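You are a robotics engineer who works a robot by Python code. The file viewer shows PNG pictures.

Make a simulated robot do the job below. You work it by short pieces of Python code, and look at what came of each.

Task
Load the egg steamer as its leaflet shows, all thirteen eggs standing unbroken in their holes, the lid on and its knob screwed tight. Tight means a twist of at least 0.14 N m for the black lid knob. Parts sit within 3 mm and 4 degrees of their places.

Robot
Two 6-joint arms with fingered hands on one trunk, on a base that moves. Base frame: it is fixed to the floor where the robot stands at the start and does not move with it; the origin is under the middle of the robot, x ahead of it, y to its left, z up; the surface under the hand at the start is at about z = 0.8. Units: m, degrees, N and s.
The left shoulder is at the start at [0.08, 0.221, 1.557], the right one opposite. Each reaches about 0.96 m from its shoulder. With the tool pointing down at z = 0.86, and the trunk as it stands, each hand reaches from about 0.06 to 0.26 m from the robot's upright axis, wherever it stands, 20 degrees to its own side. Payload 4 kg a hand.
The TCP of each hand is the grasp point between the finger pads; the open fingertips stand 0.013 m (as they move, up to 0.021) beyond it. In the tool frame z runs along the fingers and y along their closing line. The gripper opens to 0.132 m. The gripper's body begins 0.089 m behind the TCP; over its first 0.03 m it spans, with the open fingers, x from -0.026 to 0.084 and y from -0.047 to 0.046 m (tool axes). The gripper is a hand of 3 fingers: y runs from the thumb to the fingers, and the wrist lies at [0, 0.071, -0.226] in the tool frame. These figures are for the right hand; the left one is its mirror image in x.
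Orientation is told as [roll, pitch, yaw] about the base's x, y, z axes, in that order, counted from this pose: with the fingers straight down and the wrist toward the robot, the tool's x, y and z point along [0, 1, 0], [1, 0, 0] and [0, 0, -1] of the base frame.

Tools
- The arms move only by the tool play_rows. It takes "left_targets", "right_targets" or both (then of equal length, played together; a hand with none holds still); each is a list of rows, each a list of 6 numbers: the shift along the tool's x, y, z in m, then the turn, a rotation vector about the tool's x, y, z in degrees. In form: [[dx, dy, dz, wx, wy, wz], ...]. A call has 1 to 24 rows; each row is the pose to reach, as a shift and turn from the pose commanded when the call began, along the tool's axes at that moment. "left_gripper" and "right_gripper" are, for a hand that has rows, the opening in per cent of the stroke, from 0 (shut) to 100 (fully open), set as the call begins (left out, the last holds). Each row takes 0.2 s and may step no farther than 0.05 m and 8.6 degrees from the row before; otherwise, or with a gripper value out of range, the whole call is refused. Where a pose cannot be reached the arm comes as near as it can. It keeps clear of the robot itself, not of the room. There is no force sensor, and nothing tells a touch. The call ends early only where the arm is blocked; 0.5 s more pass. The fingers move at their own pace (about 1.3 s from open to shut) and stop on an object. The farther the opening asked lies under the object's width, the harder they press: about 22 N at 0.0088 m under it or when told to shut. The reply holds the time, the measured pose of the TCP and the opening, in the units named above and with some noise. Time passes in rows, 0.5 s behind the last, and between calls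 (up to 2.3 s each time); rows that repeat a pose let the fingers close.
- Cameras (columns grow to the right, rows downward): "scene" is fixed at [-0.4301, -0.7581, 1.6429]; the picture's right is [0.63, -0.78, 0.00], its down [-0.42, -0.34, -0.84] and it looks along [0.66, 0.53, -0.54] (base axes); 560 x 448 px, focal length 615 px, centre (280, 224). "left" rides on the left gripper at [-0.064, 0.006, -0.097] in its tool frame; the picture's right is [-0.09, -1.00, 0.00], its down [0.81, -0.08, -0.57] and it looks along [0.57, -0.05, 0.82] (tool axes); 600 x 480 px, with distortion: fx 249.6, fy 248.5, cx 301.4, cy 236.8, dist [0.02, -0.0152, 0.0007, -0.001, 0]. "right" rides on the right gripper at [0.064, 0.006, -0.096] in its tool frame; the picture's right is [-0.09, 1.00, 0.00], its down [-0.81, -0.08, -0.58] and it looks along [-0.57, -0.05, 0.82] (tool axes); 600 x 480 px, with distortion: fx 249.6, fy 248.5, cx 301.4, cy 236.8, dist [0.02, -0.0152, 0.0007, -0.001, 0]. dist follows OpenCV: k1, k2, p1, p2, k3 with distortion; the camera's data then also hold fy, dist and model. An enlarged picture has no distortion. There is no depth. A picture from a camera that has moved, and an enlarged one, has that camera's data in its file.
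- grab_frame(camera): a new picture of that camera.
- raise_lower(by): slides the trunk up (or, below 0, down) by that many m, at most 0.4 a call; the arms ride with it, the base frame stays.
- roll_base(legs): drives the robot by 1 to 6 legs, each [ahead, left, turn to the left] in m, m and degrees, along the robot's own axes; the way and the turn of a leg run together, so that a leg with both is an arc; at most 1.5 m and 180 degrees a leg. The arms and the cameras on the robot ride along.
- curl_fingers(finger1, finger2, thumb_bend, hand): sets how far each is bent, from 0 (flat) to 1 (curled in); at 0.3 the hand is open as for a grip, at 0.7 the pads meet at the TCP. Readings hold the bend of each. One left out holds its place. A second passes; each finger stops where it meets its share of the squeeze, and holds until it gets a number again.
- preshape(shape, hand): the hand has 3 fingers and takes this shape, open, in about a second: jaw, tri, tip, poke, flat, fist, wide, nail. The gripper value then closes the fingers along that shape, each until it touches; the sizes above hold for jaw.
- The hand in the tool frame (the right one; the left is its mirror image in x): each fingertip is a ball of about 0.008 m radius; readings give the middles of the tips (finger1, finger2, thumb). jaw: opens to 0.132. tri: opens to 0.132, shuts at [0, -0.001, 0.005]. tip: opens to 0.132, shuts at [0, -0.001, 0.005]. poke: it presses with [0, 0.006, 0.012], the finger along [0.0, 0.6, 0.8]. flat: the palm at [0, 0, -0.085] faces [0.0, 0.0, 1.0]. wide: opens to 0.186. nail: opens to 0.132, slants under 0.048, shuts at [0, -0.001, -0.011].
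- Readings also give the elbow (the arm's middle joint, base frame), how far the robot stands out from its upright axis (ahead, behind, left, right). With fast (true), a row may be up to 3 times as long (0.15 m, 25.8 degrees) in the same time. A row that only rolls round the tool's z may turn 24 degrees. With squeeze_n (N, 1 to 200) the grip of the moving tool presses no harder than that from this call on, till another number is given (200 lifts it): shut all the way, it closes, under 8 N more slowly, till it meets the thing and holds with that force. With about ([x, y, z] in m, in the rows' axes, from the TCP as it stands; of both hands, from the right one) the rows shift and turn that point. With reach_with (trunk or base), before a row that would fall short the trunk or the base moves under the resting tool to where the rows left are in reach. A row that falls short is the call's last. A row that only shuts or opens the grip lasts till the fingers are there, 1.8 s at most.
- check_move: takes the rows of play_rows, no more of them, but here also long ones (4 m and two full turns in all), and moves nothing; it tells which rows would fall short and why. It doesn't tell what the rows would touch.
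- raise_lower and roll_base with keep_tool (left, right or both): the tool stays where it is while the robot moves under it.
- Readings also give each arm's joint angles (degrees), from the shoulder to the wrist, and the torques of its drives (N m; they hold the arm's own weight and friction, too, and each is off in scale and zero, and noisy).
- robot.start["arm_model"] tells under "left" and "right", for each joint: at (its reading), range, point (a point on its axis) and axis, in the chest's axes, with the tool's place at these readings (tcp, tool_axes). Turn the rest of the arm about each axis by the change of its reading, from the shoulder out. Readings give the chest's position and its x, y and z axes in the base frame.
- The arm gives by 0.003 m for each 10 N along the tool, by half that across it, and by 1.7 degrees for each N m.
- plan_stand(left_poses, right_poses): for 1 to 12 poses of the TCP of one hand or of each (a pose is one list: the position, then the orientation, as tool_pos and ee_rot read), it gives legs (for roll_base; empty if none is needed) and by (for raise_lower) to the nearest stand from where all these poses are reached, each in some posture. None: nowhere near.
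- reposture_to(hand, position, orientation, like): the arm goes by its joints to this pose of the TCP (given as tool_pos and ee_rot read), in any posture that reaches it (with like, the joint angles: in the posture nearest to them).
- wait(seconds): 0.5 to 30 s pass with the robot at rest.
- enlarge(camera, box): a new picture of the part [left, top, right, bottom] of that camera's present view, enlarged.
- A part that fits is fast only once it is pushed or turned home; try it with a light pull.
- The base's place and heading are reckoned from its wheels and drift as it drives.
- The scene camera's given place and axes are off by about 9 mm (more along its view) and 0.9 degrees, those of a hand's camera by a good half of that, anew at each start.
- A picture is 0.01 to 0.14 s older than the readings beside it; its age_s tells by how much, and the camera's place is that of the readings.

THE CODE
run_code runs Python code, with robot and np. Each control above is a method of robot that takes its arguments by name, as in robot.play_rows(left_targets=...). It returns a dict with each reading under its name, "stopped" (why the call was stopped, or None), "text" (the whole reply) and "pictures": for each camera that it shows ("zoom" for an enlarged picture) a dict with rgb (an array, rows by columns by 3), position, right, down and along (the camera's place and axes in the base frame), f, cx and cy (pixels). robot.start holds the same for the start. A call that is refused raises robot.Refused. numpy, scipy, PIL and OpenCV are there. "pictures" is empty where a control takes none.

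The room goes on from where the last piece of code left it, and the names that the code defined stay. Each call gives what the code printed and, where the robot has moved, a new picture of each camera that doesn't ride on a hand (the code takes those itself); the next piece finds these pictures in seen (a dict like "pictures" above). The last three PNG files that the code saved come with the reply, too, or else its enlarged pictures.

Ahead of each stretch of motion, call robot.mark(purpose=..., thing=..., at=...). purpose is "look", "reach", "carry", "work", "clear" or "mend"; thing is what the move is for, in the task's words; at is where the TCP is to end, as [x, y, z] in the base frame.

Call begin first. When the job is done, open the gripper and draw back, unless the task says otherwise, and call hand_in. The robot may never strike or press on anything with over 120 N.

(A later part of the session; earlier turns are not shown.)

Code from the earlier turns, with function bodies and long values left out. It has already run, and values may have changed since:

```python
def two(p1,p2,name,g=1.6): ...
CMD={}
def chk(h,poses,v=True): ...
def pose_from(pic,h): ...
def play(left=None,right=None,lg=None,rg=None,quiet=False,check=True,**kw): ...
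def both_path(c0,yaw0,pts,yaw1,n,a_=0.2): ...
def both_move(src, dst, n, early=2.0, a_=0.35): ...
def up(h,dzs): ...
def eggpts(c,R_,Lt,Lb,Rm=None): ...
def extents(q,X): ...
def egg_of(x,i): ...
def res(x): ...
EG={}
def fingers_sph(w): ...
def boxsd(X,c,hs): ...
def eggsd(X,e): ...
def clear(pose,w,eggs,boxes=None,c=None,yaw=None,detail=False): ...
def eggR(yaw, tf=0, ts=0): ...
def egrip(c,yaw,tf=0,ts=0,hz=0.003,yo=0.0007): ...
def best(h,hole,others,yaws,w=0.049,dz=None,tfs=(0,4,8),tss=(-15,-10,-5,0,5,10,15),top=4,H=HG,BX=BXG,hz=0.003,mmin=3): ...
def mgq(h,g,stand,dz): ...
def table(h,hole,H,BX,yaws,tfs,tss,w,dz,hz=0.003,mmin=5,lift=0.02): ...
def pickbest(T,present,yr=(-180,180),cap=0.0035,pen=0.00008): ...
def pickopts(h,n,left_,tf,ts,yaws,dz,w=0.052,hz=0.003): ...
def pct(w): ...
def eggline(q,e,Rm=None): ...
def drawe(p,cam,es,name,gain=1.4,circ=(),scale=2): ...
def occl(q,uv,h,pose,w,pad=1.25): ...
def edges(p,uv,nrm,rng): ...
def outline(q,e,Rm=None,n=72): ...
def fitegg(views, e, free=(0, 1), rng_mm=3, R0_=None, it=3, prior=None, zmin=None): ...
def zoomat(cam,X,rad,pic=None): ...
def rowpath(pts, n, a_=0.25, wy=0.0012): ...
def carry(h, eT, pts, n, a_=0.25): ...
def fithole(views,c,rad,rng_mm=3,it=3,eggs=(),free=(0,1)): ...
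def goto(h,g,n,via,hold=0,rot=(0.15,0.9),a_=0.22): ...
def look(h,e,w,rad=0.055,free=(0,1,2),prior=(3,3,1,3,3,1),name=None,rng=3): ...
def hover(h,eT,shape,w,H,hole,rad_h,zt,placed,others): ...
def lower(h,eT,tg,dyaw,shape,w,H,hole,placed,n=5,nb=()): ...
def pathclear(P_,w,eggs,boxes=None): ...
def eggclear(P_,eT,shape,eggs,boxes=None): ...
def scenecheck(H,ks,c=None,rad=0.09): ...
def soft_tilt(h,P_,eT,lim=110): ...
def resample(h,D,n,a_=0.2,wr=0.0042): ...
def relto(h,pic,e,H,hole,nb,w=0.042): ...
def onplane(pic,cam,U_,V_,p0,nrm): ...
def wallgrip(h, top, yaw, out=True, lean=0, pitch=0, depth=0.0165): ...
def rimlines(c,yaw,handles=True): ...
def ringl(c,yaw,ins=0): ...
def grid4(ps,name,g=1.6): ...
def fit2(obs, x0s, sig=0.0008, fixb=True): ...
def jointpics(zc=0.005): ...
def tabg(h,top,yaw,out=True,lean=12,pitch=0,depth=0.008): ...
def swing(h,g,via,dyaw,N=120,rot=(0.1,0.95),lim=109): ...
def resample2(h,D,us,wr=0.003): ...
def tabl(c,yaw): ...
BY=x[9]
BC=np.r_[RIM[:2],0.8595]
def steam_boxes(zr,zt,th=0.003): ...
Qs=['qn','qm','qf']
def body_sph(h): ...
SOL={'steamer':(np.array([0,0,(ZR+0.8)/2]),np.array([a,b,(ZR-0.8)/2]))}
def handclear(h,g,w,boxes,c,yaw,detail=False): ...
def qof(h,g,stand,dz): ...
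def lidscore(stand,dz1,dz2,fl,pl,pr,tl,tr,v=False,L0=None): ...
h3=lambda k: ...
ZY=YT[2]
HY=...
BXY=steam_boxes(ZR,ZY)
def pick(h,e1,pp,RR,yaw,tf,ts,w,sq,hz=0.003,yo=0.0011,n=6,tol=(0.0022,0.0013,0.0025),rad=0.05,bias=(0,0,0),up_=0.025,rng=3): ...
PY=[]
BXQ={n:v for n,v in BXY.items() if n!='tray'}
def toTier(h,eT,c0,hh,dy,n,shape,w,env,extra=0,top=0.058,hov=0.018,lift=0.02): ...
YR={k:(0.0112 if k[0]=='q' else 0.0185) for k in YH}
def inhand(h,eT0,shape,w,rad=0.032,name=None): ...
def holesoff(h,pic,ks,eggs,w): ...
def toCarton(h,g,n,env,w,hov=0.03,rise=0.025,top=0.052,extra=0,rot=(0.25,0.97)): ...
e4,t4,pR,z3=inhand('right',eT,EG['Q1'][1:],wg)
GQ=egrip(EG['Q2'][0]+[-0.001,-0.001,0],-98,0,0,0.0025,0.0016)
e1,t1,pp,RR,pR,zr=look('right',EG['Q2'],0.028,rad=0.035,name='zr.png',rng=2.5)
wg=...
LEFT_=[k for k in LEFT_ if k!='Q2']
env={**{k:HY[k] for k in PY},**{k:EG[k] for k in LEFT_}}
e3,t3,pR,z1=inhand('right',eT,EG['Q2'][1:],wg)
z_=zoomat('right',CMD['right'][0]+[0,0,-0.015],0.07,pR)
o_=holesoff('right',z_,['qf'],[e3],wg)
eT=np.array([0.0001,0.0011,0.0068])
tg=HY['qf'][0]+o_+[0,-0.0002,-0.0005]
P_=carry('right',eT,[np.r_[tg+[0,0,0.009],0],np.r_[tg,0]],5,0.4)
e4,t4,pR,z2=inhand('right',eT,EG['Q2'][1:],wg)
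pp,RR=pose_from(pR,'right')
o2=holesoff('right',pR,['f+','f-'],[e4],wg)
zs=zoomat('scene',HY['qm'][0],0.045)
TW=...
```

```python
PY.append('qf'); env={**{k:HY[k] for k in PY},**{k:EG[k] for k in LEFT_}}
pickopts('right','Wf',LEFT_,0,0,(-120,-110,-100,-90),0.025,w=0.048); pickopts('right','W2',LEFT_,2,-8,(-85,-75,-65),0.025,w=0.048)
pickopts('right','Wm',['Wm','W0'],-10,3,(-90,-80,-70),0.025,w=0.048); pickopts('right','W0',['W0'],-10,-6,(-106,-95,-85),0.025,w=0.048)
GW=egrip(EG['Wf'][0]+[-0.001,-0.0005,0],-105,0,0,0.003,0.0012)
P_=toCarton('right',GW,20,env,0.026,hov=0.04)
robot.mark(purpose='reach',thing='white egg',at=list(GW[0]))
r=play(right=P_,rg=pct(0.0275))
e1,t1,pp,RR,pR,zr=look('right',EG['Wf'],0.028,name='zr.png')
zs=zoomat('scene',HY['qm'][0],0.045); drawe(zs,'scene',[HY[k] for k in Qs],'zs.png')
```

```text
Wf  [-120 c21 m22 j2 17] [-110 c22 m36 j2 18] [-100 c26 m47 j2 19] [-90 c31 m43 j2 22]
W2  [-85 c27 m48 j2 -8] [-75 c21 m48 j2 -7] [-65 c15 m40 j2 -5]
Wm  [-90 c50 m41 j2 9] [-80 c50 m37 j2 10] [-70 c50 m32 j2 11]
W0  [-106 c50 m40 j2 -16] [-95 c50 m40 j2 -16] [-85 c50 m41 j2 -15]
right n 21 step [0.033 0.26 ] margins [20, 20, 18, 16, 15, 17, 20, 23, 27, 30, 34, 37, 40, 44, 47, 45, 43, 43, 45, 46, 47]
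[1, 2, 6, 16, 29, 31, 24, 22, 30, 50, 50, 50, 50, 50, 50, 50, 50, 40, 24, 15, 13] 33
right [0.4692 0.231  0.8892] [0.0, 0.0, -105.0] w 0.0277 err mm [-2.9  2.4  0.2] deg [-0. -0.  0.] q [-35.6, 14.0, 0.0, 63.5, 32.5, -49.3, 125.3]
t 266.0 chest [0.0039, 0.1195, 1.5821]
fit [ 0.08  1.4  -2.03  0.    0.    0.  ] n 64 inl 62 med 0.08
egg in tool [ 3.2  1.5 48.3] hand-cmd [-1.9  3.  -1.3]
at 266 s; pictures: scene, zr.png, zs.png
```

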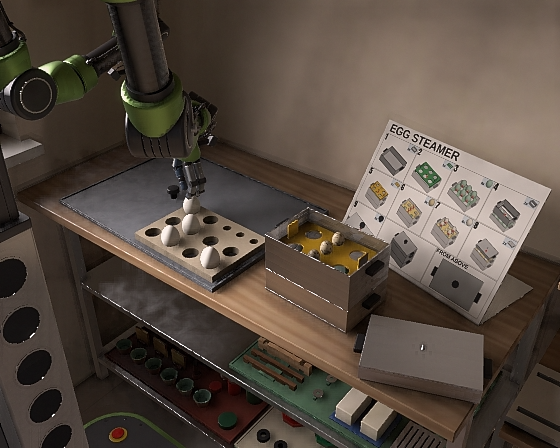

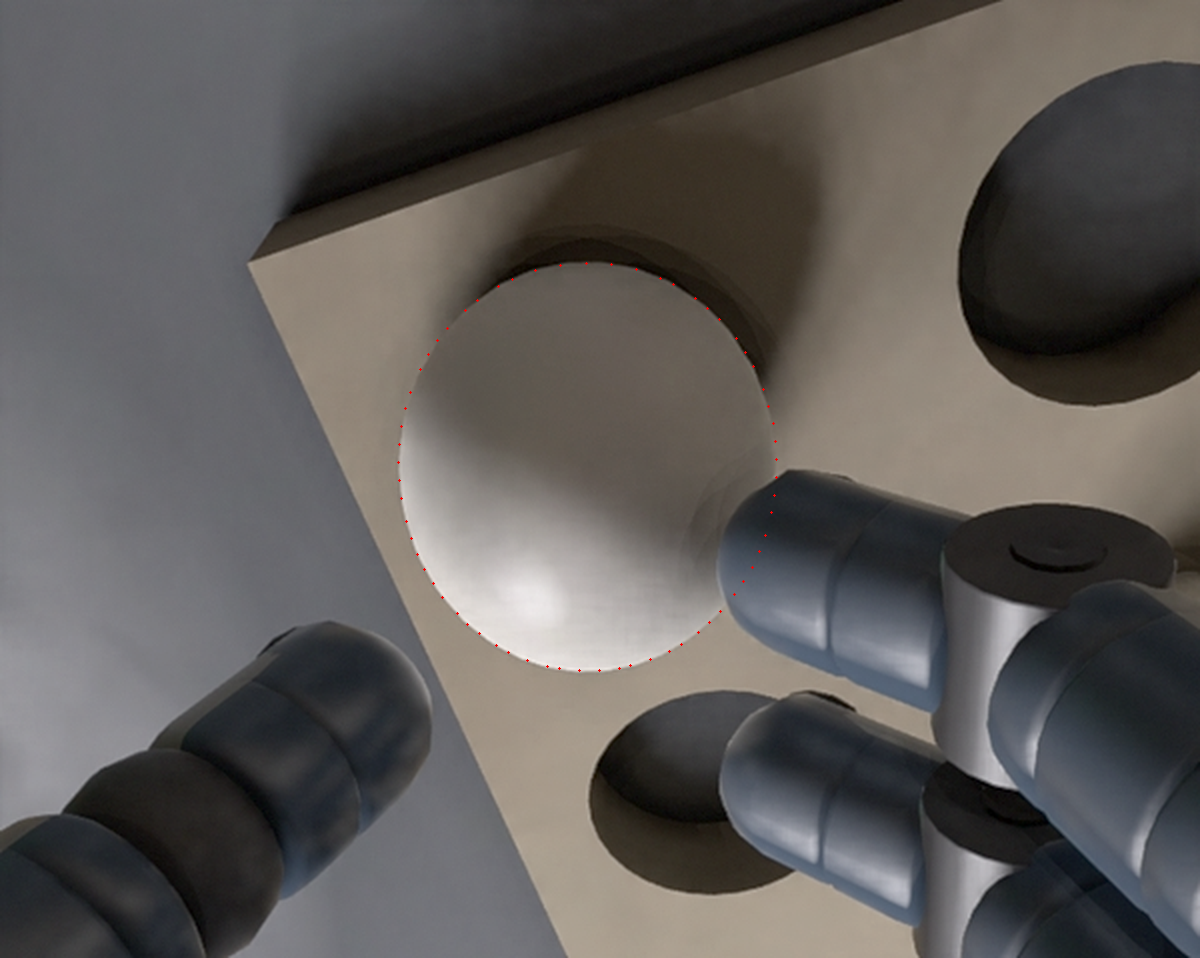

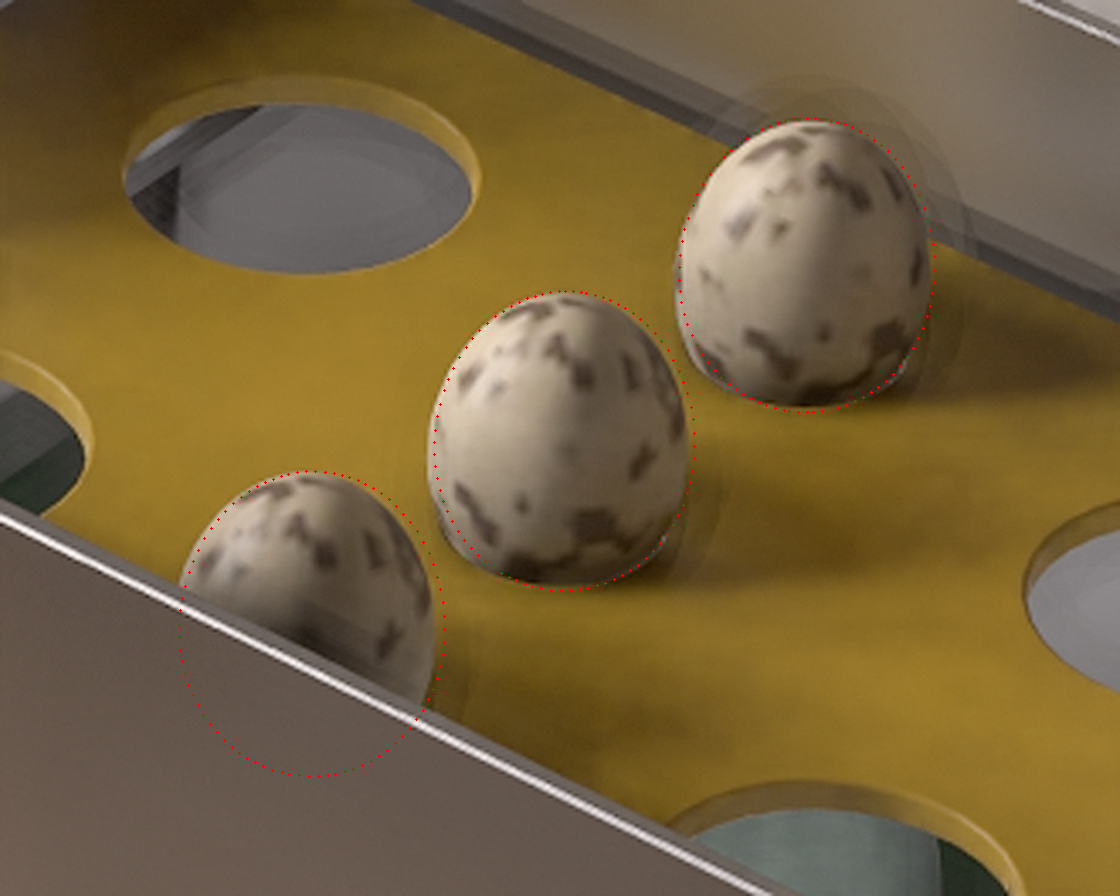

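```python
WS=(0.02135,0.0292,0.0246)
for k in ('W0','W2','Wm','Wf'): EG[k]=(EG[k][0],)+WS
for k in ('n-','f-','n+','f+'): HY[k]=(HY[k][0],)+WS
e1,t1,pp,RR,pR,zr=look('right',EG['Wf'],0.028)
e2,eT,wg,tb0=pick('right',e1,pp,RR,-105,0,0,0.0495,5,yo=0.0012,n=7,tol=(0.002,0.0015,0.0025),bias=(0.0005,-0.0008,0))
assert 0.032<wg<0.039
LEFT_=[k for k in LEFT_ if k!='Wf']; env={**{k:HY[k] for k in PY},**{k:EG[k] for k in LEFT_}}
def toTier(h,eT,c0,hh,dy,n,shape,w,env,extra=0,top=0.058,hov=0.018,lift=0.02,mid=0.036):
    zt=hh[2]+top
    pts=[np.r_[c0+[0,0,lift],0],np.r_[c0+[-0.002,-0.008,0.065],dy*0.1],np.r_[(c0[0]+hh[0])/2,-0.035,zt-0.008,dy*0.55+extra*0.6],np.r_[hh[0]+0.001,min(hh[1]+0.02,-0.11),zt,dy+extra],np.r_[hh+[0,0,mid],dy+extra*0.3],np.r_[hh+[0,0,hov],dy]]
    P_=resample(h,carry(h,eT,pts,100),n,0.22); m=chk(h,P_); c1=pathclear(P_,w,env,BXQ); c2=eggclear(P_,eT,shape,env,BXQ); c3=[round(handclear(h,g,w,{k:v for k,v in SOL.items() if k!='steamer'},BC,BY)*1000) for g in P_]; print(c1,c2,min(c3))
    assert m>2 and min(c1)>3 and min(c2)>4 and min(c3)>5
    return P_
P_=toTier('right',eT,e2[0],HY['f+'][0]+[-0.001,0.001,0],-22,20,WS,0.036,env,top=0.068,hov=0.022,mid=0.044)
robot.mark(purpose='carry',thing='white egg',at=list(HY['f+'][0]+[0,0,0.007]))
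r=play(right=P_)
e3,eT,off=hover('right',eT,WS,wg,HY,'f+',YR,ZY,PY,[])
```

```text
fit [ 0.86  1.13 -0.23  0.    0.    0.  ] n 64 inl 63 med 0.08
egg in tool [ 4.1  1.6 46.5] hand-cmd [-1.9  3.  -1.3]
fit [-0.56 -1.28  1.23  0.    0.    0.  ] n 77 inl 73 med 0.18
egg in tool [-0.7  0.4  7.4] hand-cmd [-0.6 -1.4  1.2]
off [-0.7 -0.8 -0.1] w 0.0497
fit [-0.52  0.15 -1.16 -2.27 -4.71  0.  ] n 77 inl 74 med 0.06
grip w 0.0351 [[0.012, 0.0248, 0.0048], [-0.0121, 0.0241, 0.0054], [-0.0006, -0.0267, 0.004]]
fit [-0.56  0.13 -1.16 -2.26 -4.87  0.  ] n 55 inl 55 med 0.04
egg in tool [-1.1  0.2  8.6] hand-cmd [-0.2 -0.2  0. ]
right n 20 step [0.032 3.695] margins [49, 51, 48, 43, 39, 39, 40, 42, 44, 42, 40, 37, 35, 34, 33, 32, 32, 34, 35, 36]
[28, 33, 41, 50, 50, 50, 50, 50, 50, 50, 50, 50, 50, 43, 44, 48, 38, 24, 17, 15] [49, 50, 50, 50, 50, 50, 50, 50, 50, 50, 50, 50, 50, 35, 26, 28, 23, 15, 11, 11] 32
right [ 0.4693 -0.1522  0.9593] [0.1, -0.1, -126.9] w 0.0349 err mm [ 3.1 -1.7  0.5] deg [-0.2  0.   0.2] q [17.1, -3.3, 0.0, 96.5, 37.9, -79.7, 107.3]
t 273.7 chest [0.0036, 0.1177, 1.5815]
fit [ 0.57 -0.    0.06 -2.82 -3.28  0.  ] n 55 inl 47 med 0.06
egg in tool [-0.6 -0.2  8.6] hand-cmd [ 3.1 -1.7  0.6]
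f+ hole [-0.55  0.2   0.    0.  ] n 36 inl 21 med 0.21
at 274 s; pictures: scene, zg.png, zr.png
```

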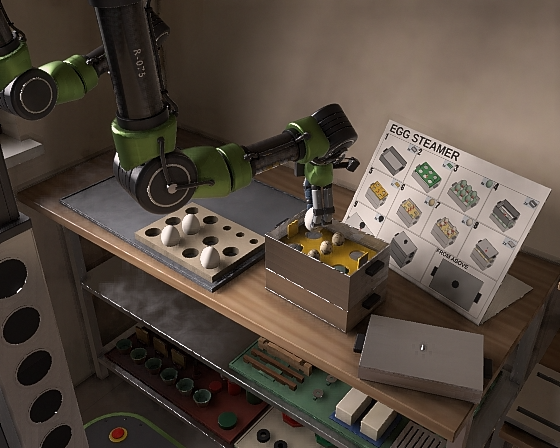

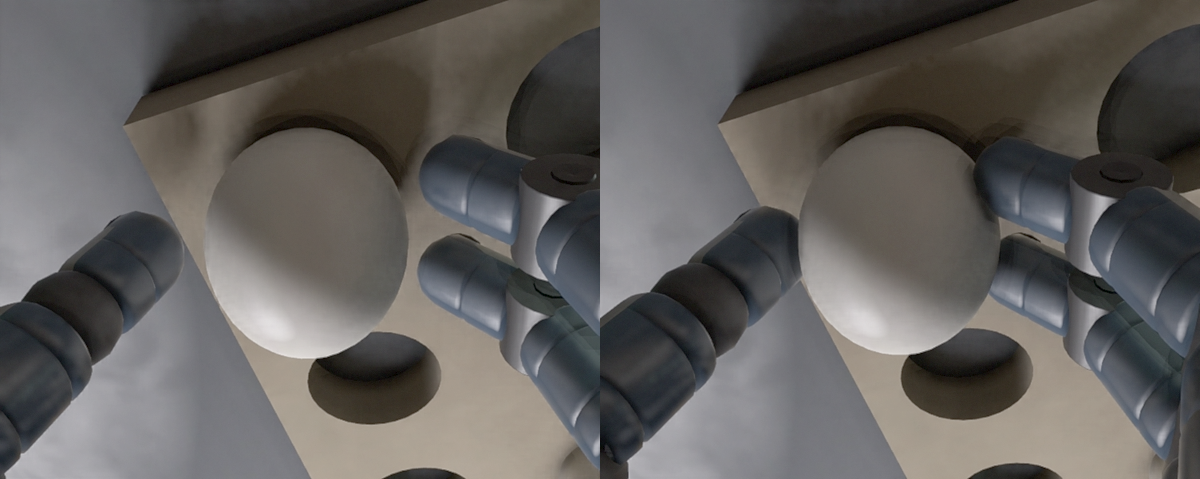

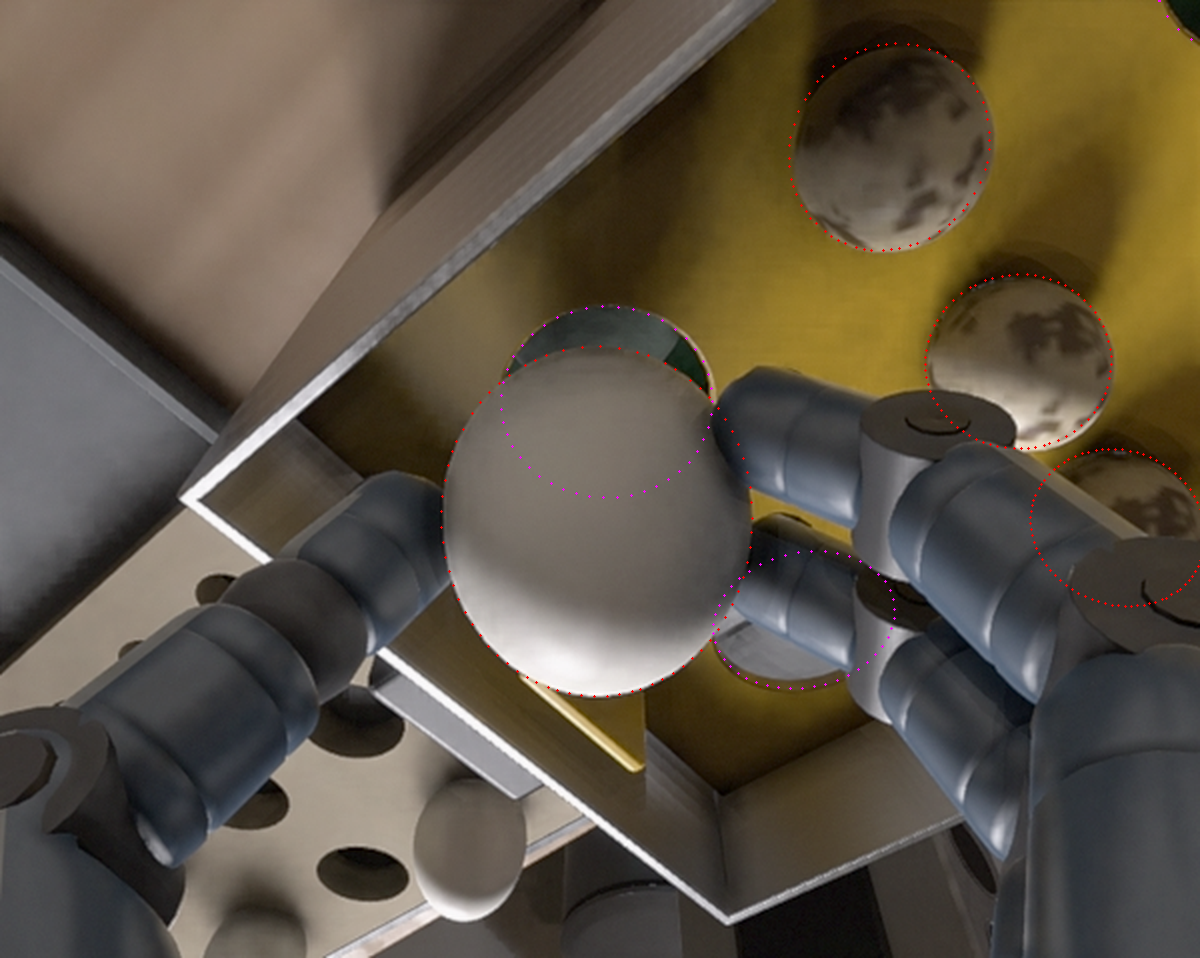

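```python
eT=np.array([-0.0004,0.0001,0.0081])
tg=HY['f+'][0]+off['f+']+[0,-0.0002,-0.0005]
e4,t4,pR=lower('right',eT,tg,0,WS,wg,HY,'f+',PY)
def relq(pic,c,hole,nbs,w):
    oc=('right',pose_from(pic,'right'),w+0.002); o=[]
    for nb in nbs:
        z=zoomat('right',HY[nb][0],0.03,pic); en,_=fitegg([(z,'right',oc)],(HY[nb][0]+[-0.001,0.0005,0],)+HY[nb][1:],free=(0,1),rng_mm=2); o.append(en[0]-HY[nb][0])
    rel=c-HY[hole][0]-np.mean(o,0); print('egg vs hole',np.round(rel*1000,1)); return rel
pp,RR=pose_from(pR,'right'); rel=relq(pR,pp+RR@eT,'f+',['qf','qm'],wg)
zs=zoomat('scene',HY['f+'][0],0.045); drawe(zs,'scene',[HY[k] for k in PY+['f+']],'zs.png')
```

```text
fit [-0.08  0.05  0.15 -1.42 -1.13  0.  ] n 56 inl 53 med 0.05
egg in tool [-0.5  0.1  7.9] slip [-0.1  0.  -0.2] vs target [1.2 0.8 2.5] reading-cmd [0.2 0.7 0.6] w 0.0349
fit [0.96 0.3  0.   0.   0.   0.  ] n 71 inl 63 med 0.12
fit [1.03 0.41 0.   0.   0.   0.  ] n 40 inl 34 med 0.23
egg vs hole [ 0.8 -0.2  1.8]
at 275 s; pictures: scene, zl.png, zs.png
```

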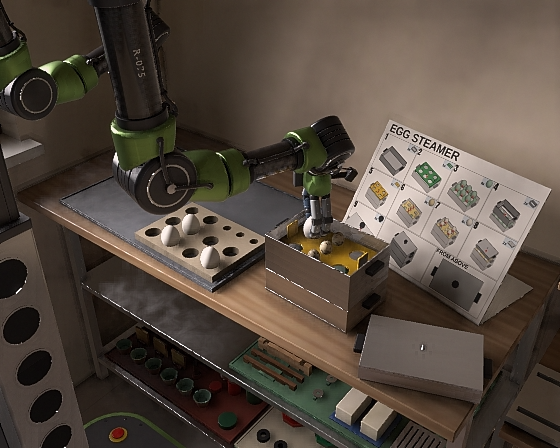

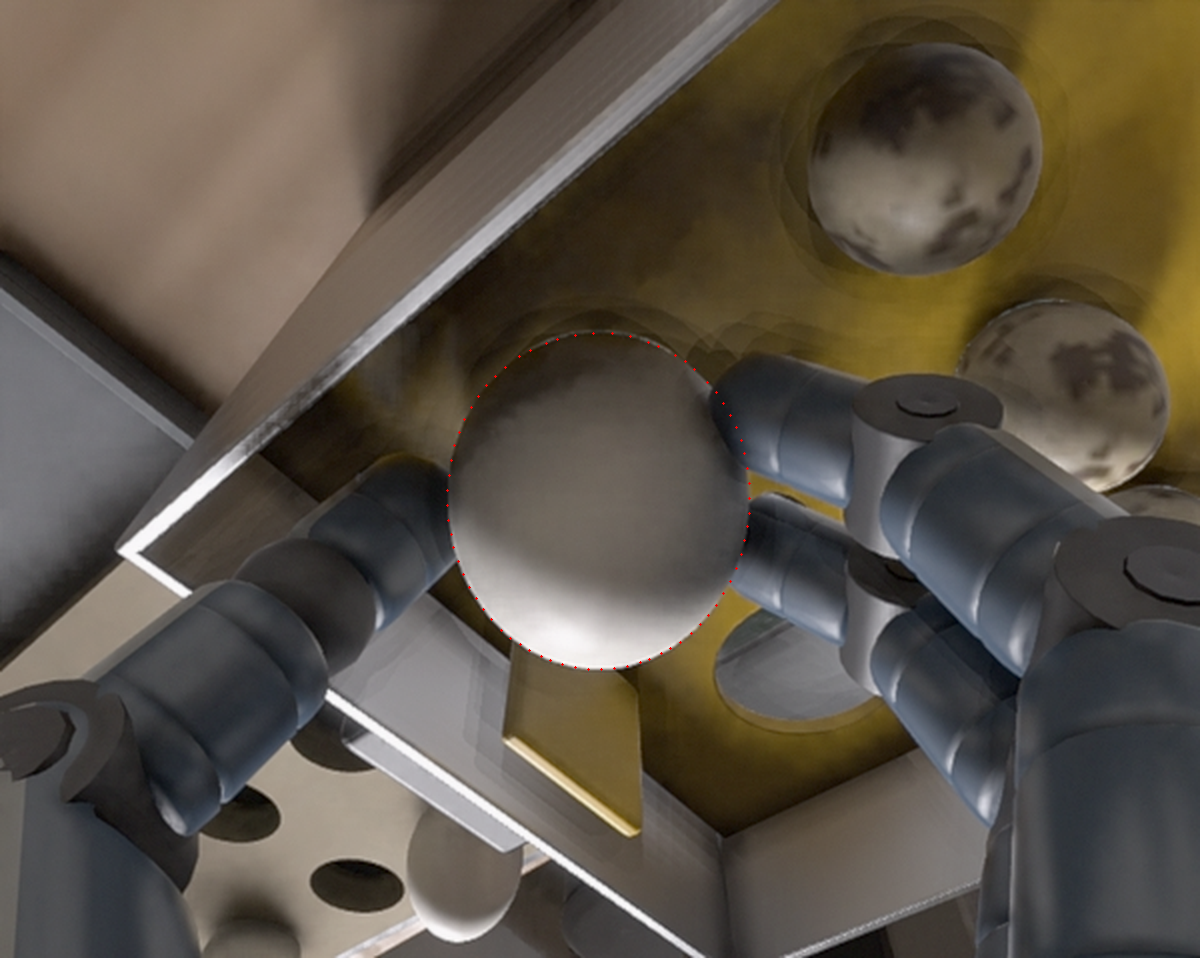

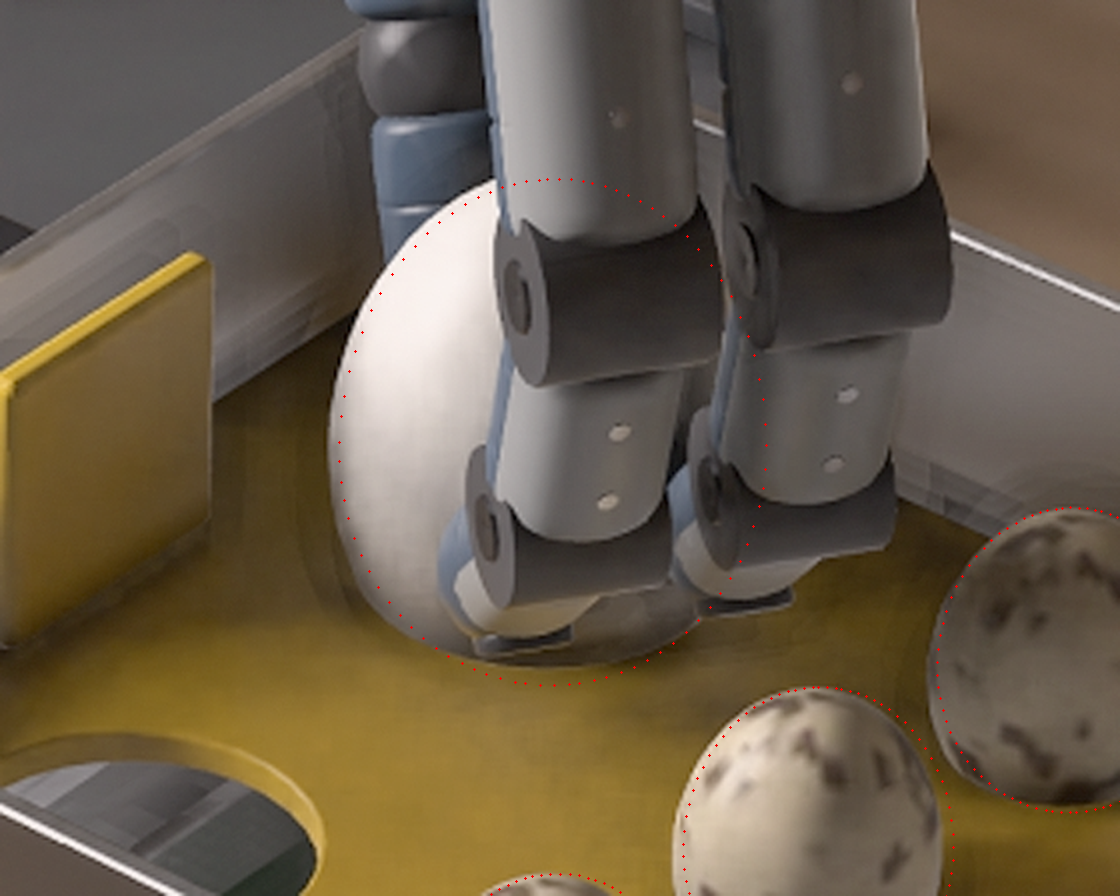

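```python
PY.append('f+'); env={**{k:HY[k] for k in PY},**{k:EG[k] for k in LEFT_}}
GW=egrip(EG['W2'][0]+[-0.001,-0.001,0],-76,2,-8,0.003,0.0008)
P_=toCarton('right',GW,19,env,0.0435,hov=0.04,rise=0.027,top=0.05,rot=(0.2,0.97))
robot.mark(purpose='reach',thing='white egg',at=list(GW[0]))
r=play(right=P_,rg=pct(0.045))
e1,t1,pp,RR,pR,zr=look('right',EG['W2'],0.044,name='zr.png')
scenecheck(HY,['f+'],rad=0.05)
```

```text
right n 20 step [0.033 5.658] margins [38, 38, 36, 34, 34, 36, 37, 35, 34, 34, 35, 36, 37, 39, 41, 45, 49, 51, 53, 54]
[1, 1, 4, 14, 17, 26, 27, 28, 40, 50, 50, 50, 50, 50, 50, 50, 46, 30, 21, 18] 26
right [0.3385 0.167  0.8877] [7.6, 1.9, -75.7] w 0.0432 err mm [-2.   0.3 -1.3] deg [-0.2  0.4  0.3] q [-37.0, -9.1, 0.0, 89.3, 40.8, -61.7, 96.1]
t 280.0 chest [0.0028, 0.1188, 1.5816]
fit [-0.73 -1.12  0.06  0.    0.    0.  ] n 75 inl 71 med 0.08
egg in tool [-2.6  2.1 45.9] hand-cmd [-2.4 -0.9 -1.6]
f+ fit [-0.31  0.53  1.08  0.23 -0.08  0.  ] n 78 inl 57 med 0.15
at 280 s; pictures: scene, zr.png, zs.png
```

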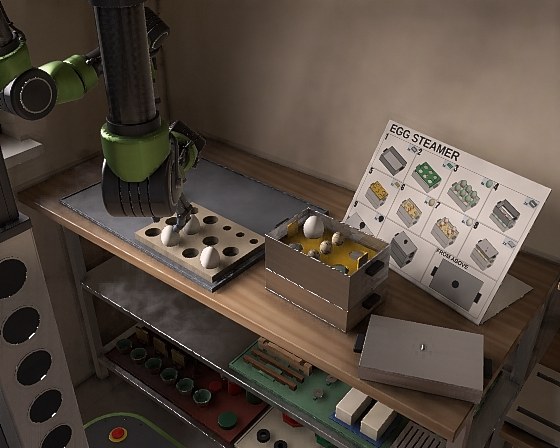

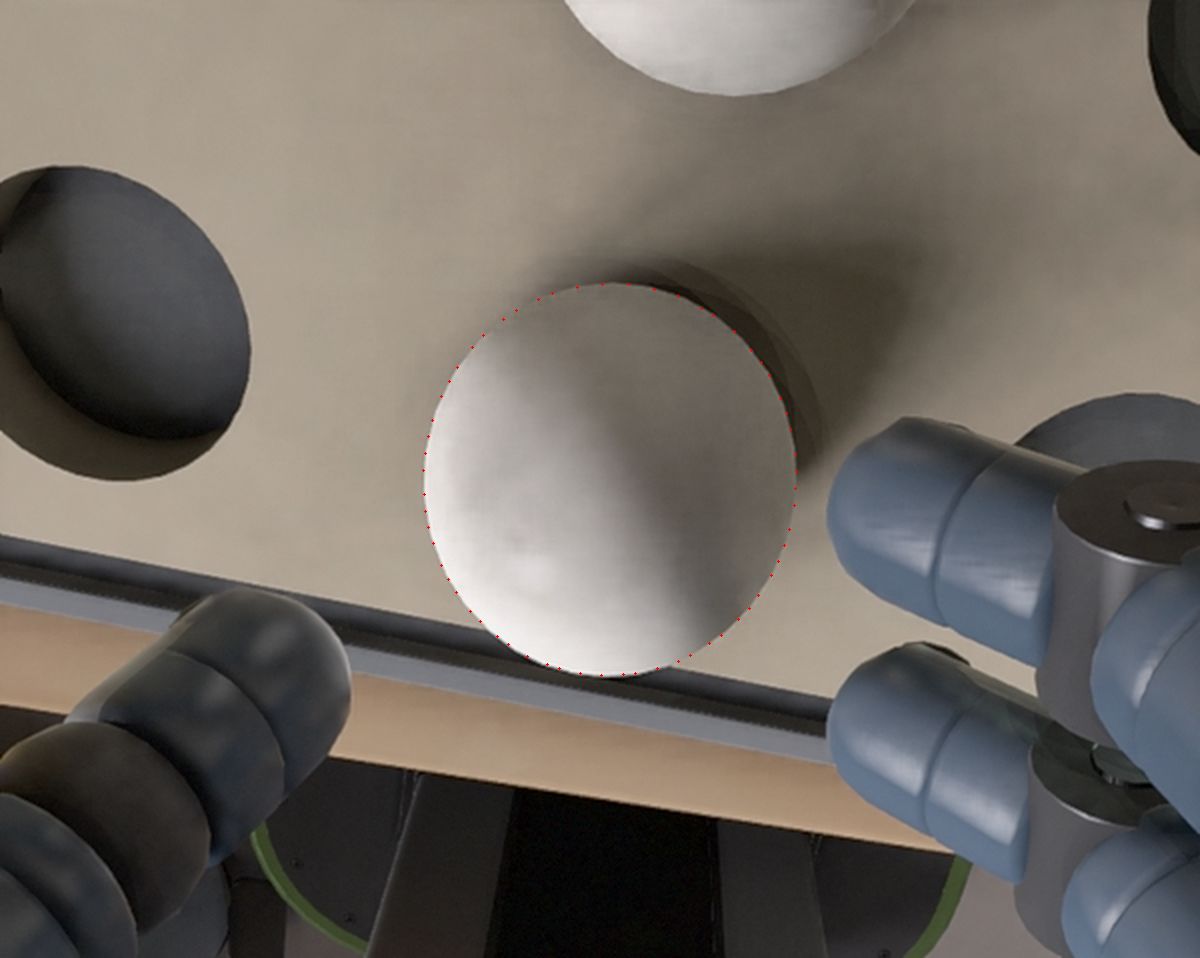

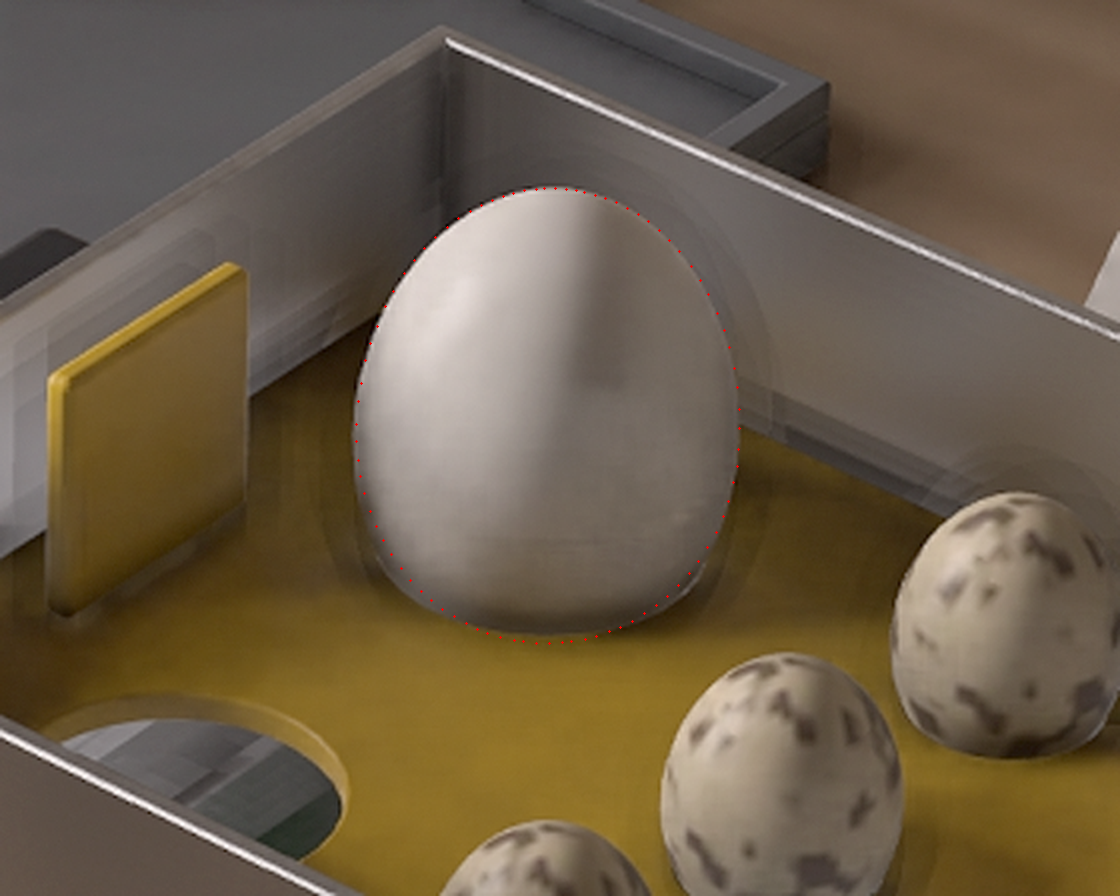

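```python
for k in ('n-','f-','n+','f+'): HY[k]=(HY[k][0]+[0,0,0.0011],)+WS
e2,eT,wg,tb0=pick('right',e1,pp,RR,-76,2,-8,0.049,5,yo=0.0008,n=6,tol=(0.002,0.0015,0.0025))
assert 0.032<wg<0.039
LEFT_=[k for k in LEFT_ if k!='W2']; env={**{k:HY[k] for k in PY},**{k:EG[k] for k in LEFT_}}
P_=toTier('right',eT,e2[0],HY['n+'][0]+[-0.001,0.0005,0],-1,19,WS,0.036,env,extra=-14,top=0.066,hov=0.022,mid=0.044)
robot.mark(purpose='carry',thing='white egg',at=list(HY['n+'][0]+[0,0,0.007]))
r=play(right=P_)
e3,eT,off=hover('right',eT,WS,wg,HY,'n+',YR,ZY,PY,[])
pR=robot.grab_frame(camera='right')['pictures']['right']; relq(pR,e3[0],'n+',['qm','f+'],wg)
```

```text
fit [1.18 0.9  0.24 0.   0.   0.  ] n 75 inl 73 med 0.08
egg in tool [-0.4  1.5  7.7] hand-cmd [1.  1.4 0.5]
off [-0.   0.6  0.3] w 0.0471
fit [-0.19 -0.02 -0.76 -0.39 -3.06  0.  ] n 75 inl 73 med 0.03
grip w 0.034 [[0.0122, 0.0254, 0.0044], [-0.0122, 0.0265, 0.0052], [0.0012, -0.0262, 0.0039]]
fit [-0.2   0.01 -0.48  0.36 -3.81  0.  ] n 54 inl 53 med 0.04
egg in tool [-0.9  1.1  8.1] hand-cmd [ 0.3 -0.3 -0.1]
right n 19 step [0.031 5.299] margins [58, 56, 54, 50, 46, 42, 38, 34, 29, 25, 21, 18, 16, 13, 9, 6, 5, 5, 6]
[20, 22, 30, 49, 50, 50, 50, 50, 50, 50, 50, 40, 42, 47, 42, 32, 22, 15, 13] [21, 23, 28, 42, 50, 50, 50, 50, 50, 50, 50, 37, 26, 28, 27, 23, 17, 13, 13] 28
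right [ 0.3985 -0.1456  0.9614] [8.4, 2.0, -77.1] w 0.033 err mm [-2.5  1.   2. ] deg [-0.1 -0.5 -0.3] q [22.9, -8.1, 0.0, 100.7, 40.2, -109.4, 59.3]
t 287.2 chest [0.0031, 0.118, 1.5812]
fit [ 0.29  0.41  0.04  0.73 -4.57  0.  ] n 54 inl 54 med 0.04
egg in tool [-0.6  0.8  8.1] hand-cmd [-1.8  1.1  0.5]
n+ hole [-0.64  1.77  0.    0.  ] n 36 inl 30 med 0.12
fit [0.42 0.98 0.   0.   0.   0.  ] n 72 inl 71 med 0.07
fit [0.4  0.72 0.   0.   0.   0.  ] n 61 inl 61 med 0.06
egg vs hole [-1.9  0.6 22.5]
at 287 s; pictures: scene, zg.png, zr.png
```

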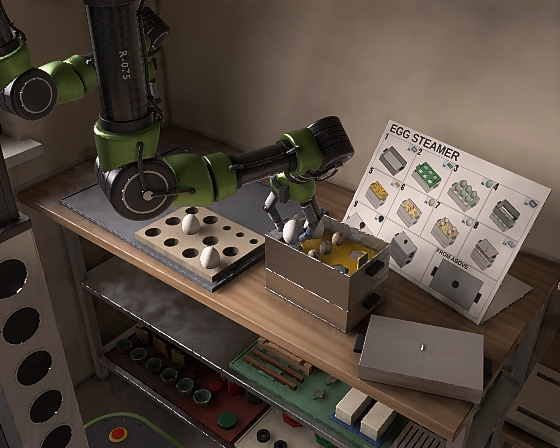

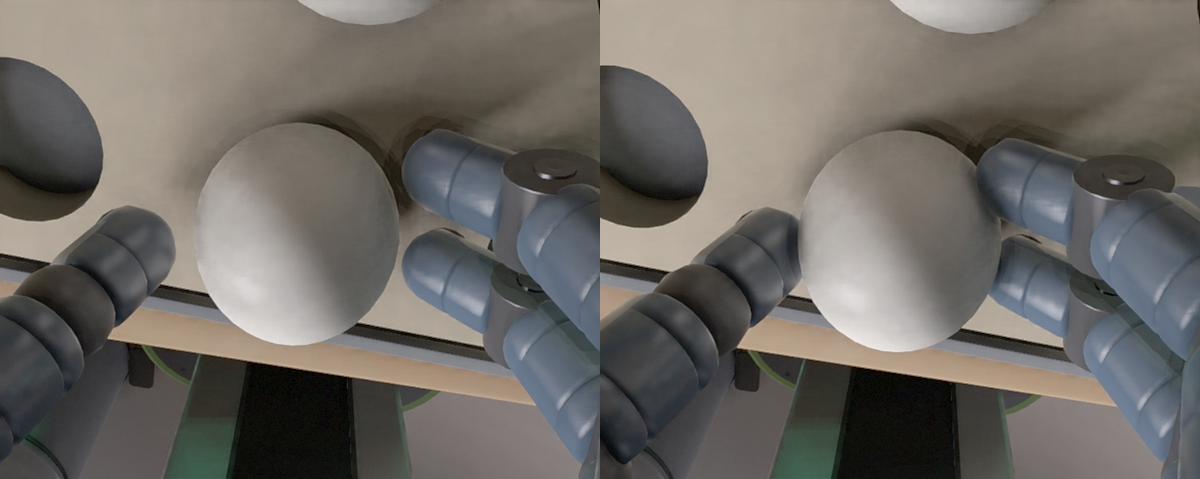

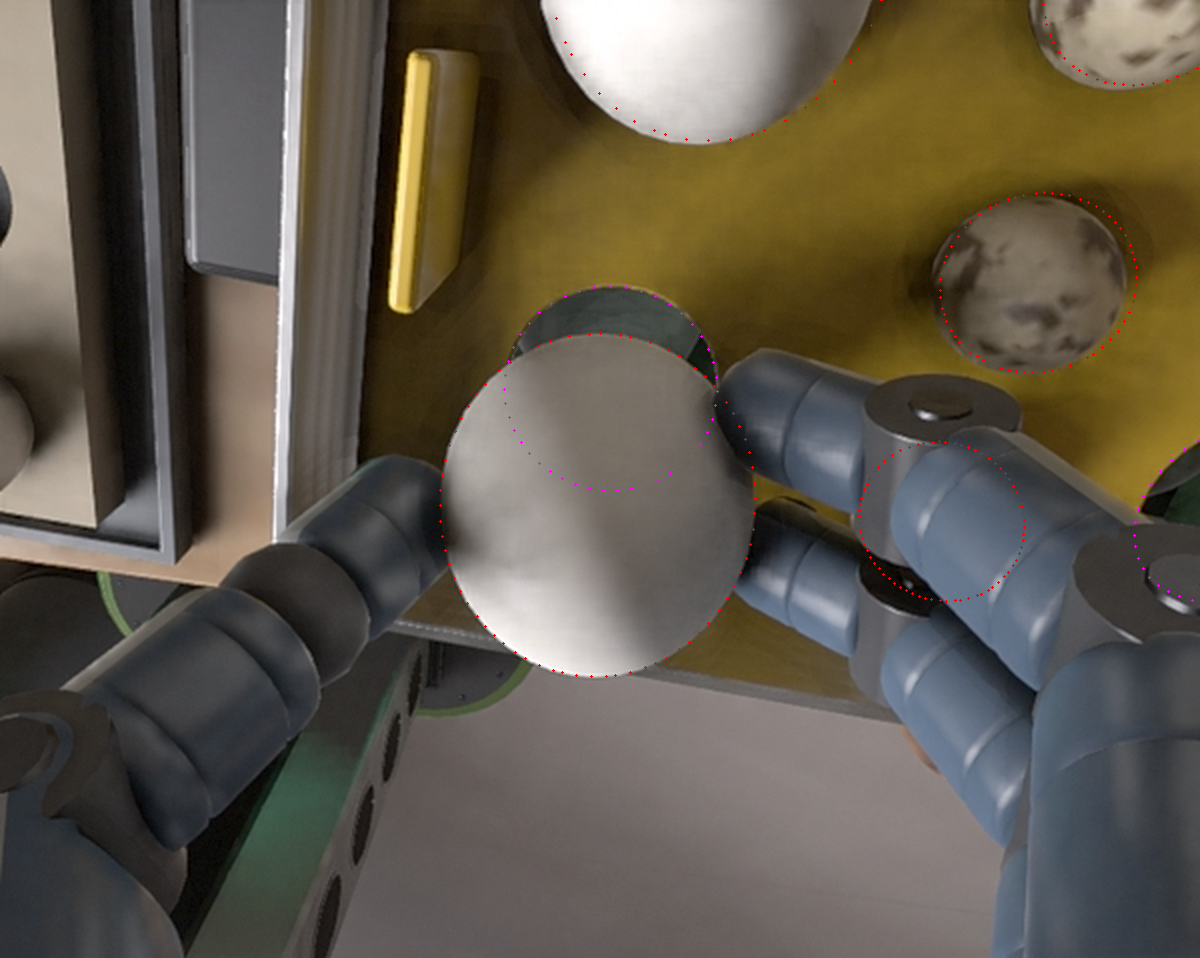

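```python
eT=np.array([-0.0004,0.0009,0.0077])
tg=HY['n+'][0]+[-0.0006,0.0015,0]+[-0.0005,-0.0003,-0.0007]
e4,t4,pR=lower('right',eT,tg,2.5,WS,wg,HY,'n+',PY)
pp,RR=pose_from(pR,'right'); rel=relq(pR,pp+RR@eT,'n+',['qm','f+'],wg)
zs=zoomat('scene',HY['n+'][0],0.05); drawe(zs,'scene',[HY[k] for k in PY+['n+']],'zs.png')
```

```text
fit [-0.09  0.22 -0.08  0.46 -2.14  0.  ] n 52 inl 52 med 0.05
egg in tool [-0.4  0.7  7.8] slip [-0.  -0.2  0.1] vs target [-0.3 -0.3  2.6] reading-cmd [-0.1 -0.8  2. ] w 0.0329
fit [-1.09 -0.99  0.    0.    0.    0.  ] n 50 inl 34 med 0.21
fit [-0.9   0.35  0.    0.    0.    0.  ] n 61 inl 32 med 0.36
egg vs hole [0.7 0.5 2. ]
at 288 s; pictures: scene, zl.png, zs.png
```

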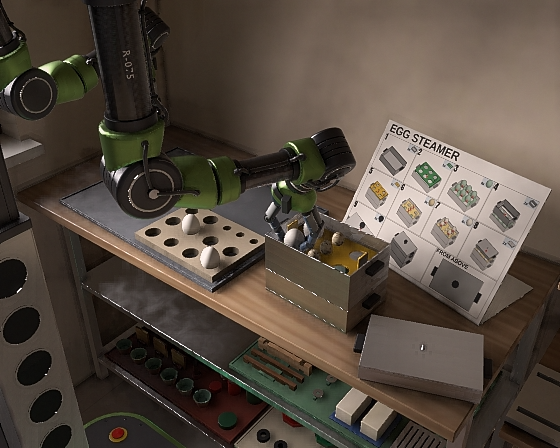

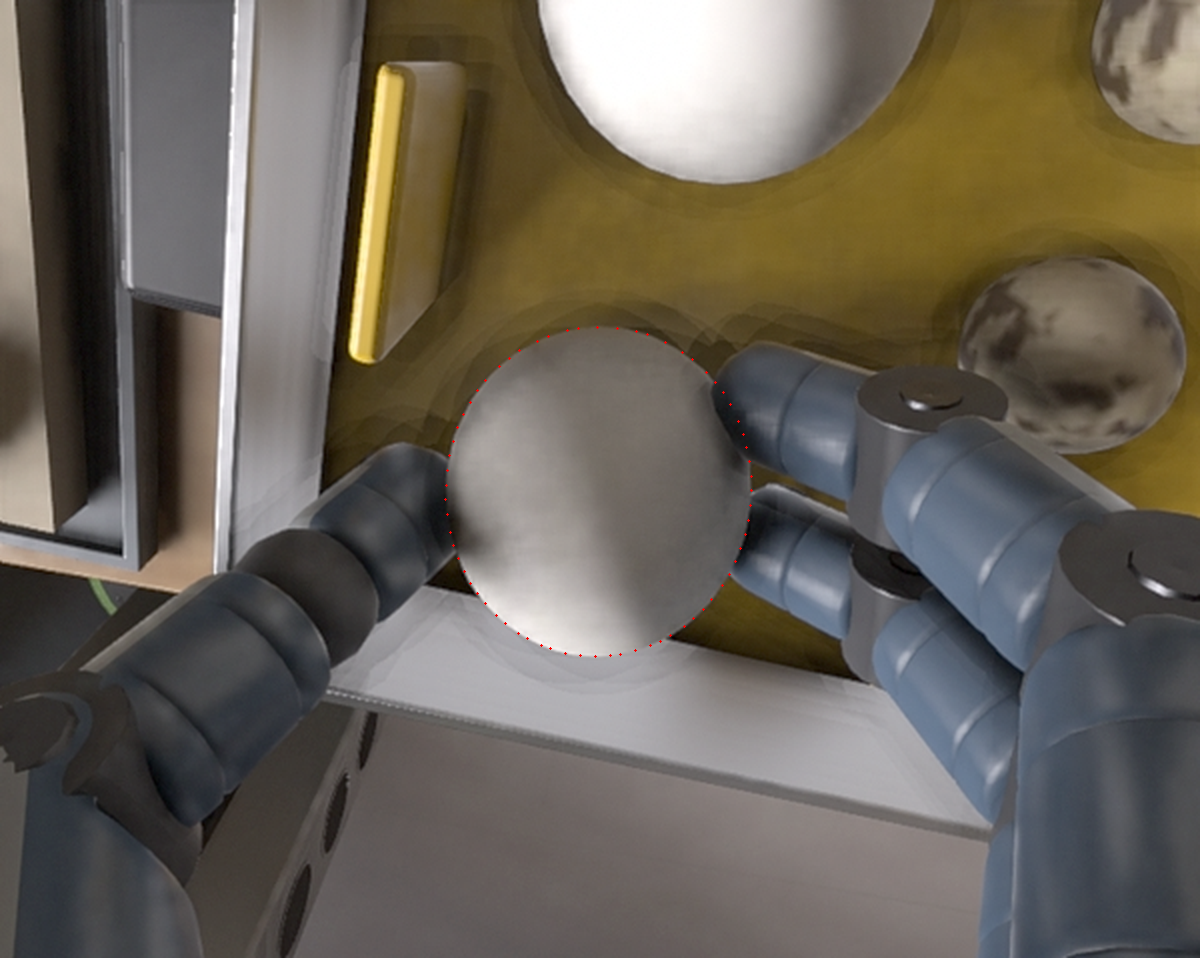

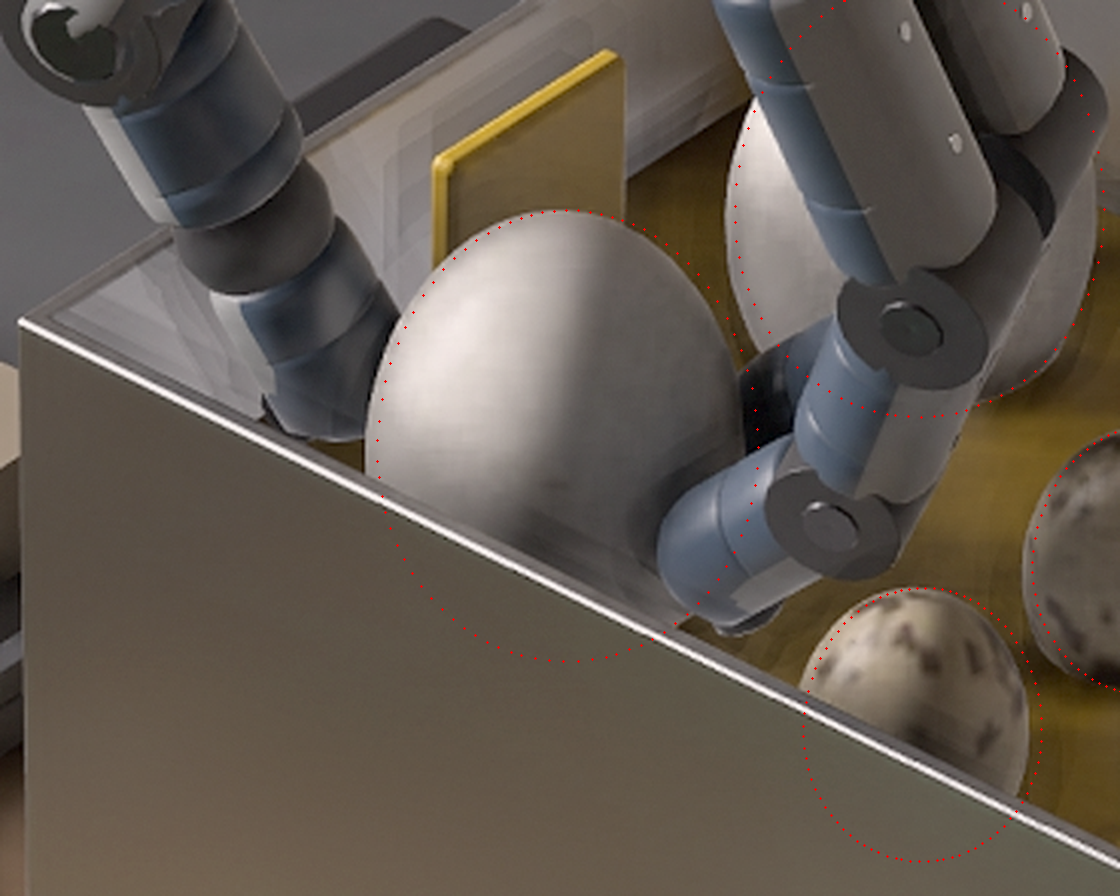

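```python
PY.append('n+'); env={**{k:HY[k] for k in PY},**{k:EG[k] for k in LEFT_}}
GW=egrip(EG['Wm'][0]+[-0.001,-0.001,0],-80,-9.5,2,0.003,0.0008)
P_=toCarton('right',GW,19,env,0.0435,hov=0.04,rise=0.027,top=0.05,rot=(0.25,0.97),extra=-12)
robot.mark(purpose='reach',thing='white egg',at=list(GW[0]))
r=play(right=P_,rg=pct(0.0445))
e1,t1,pp,RR,pR,zr=look('right',EG['Wm'],0.044,name='zr.png')
scenecheck(HY,['f+','n+'],rad=0.07)
```

```text
right n 20 step [0.029 4.97 ] margins [7, 7, 6, 6, 8, 11, 15, 16, 17, 19, 21, 24, 27, 29, 32, 35, 38, 41, 43, 44]
[0, 1, 3, 6, 11, 14, 19, 25, 32, 50, 50, 50, 50, 50, 50, 50, 36, 23, 16, 14] 20
right [0.4026 0.1647 0.8888] [-2.1, -9.5, -79.7] w 0.0425 err mm [-2.3 -0.4 -0. ] deg [-0.   0.1  0.3] q [-35.1, 6.0, 0.0, 75.3, 29.9, -71.7, 108.5]
t 293.6 chest [0.0039, 0.1197, 1.5815]
fit [1.29 1.39 0.42 0.   0.   0.  ] n 77 inl 75 med 0.09
egg in tool [ 4.8 -8.  45.9] hand-cmd [-0.5  0.1 -0.2]
f+ fit [-1.55 -0.01  0.41  0.25  3.89  0.  ] n 78 inl 54 med 0.11
n+ fit [-2.38 -0.43  0.21 -6.76  9.17  0.  ] n 58 inl 52 med 0.10
at 294 s; pictures: scene, zr.png, zs.png
```

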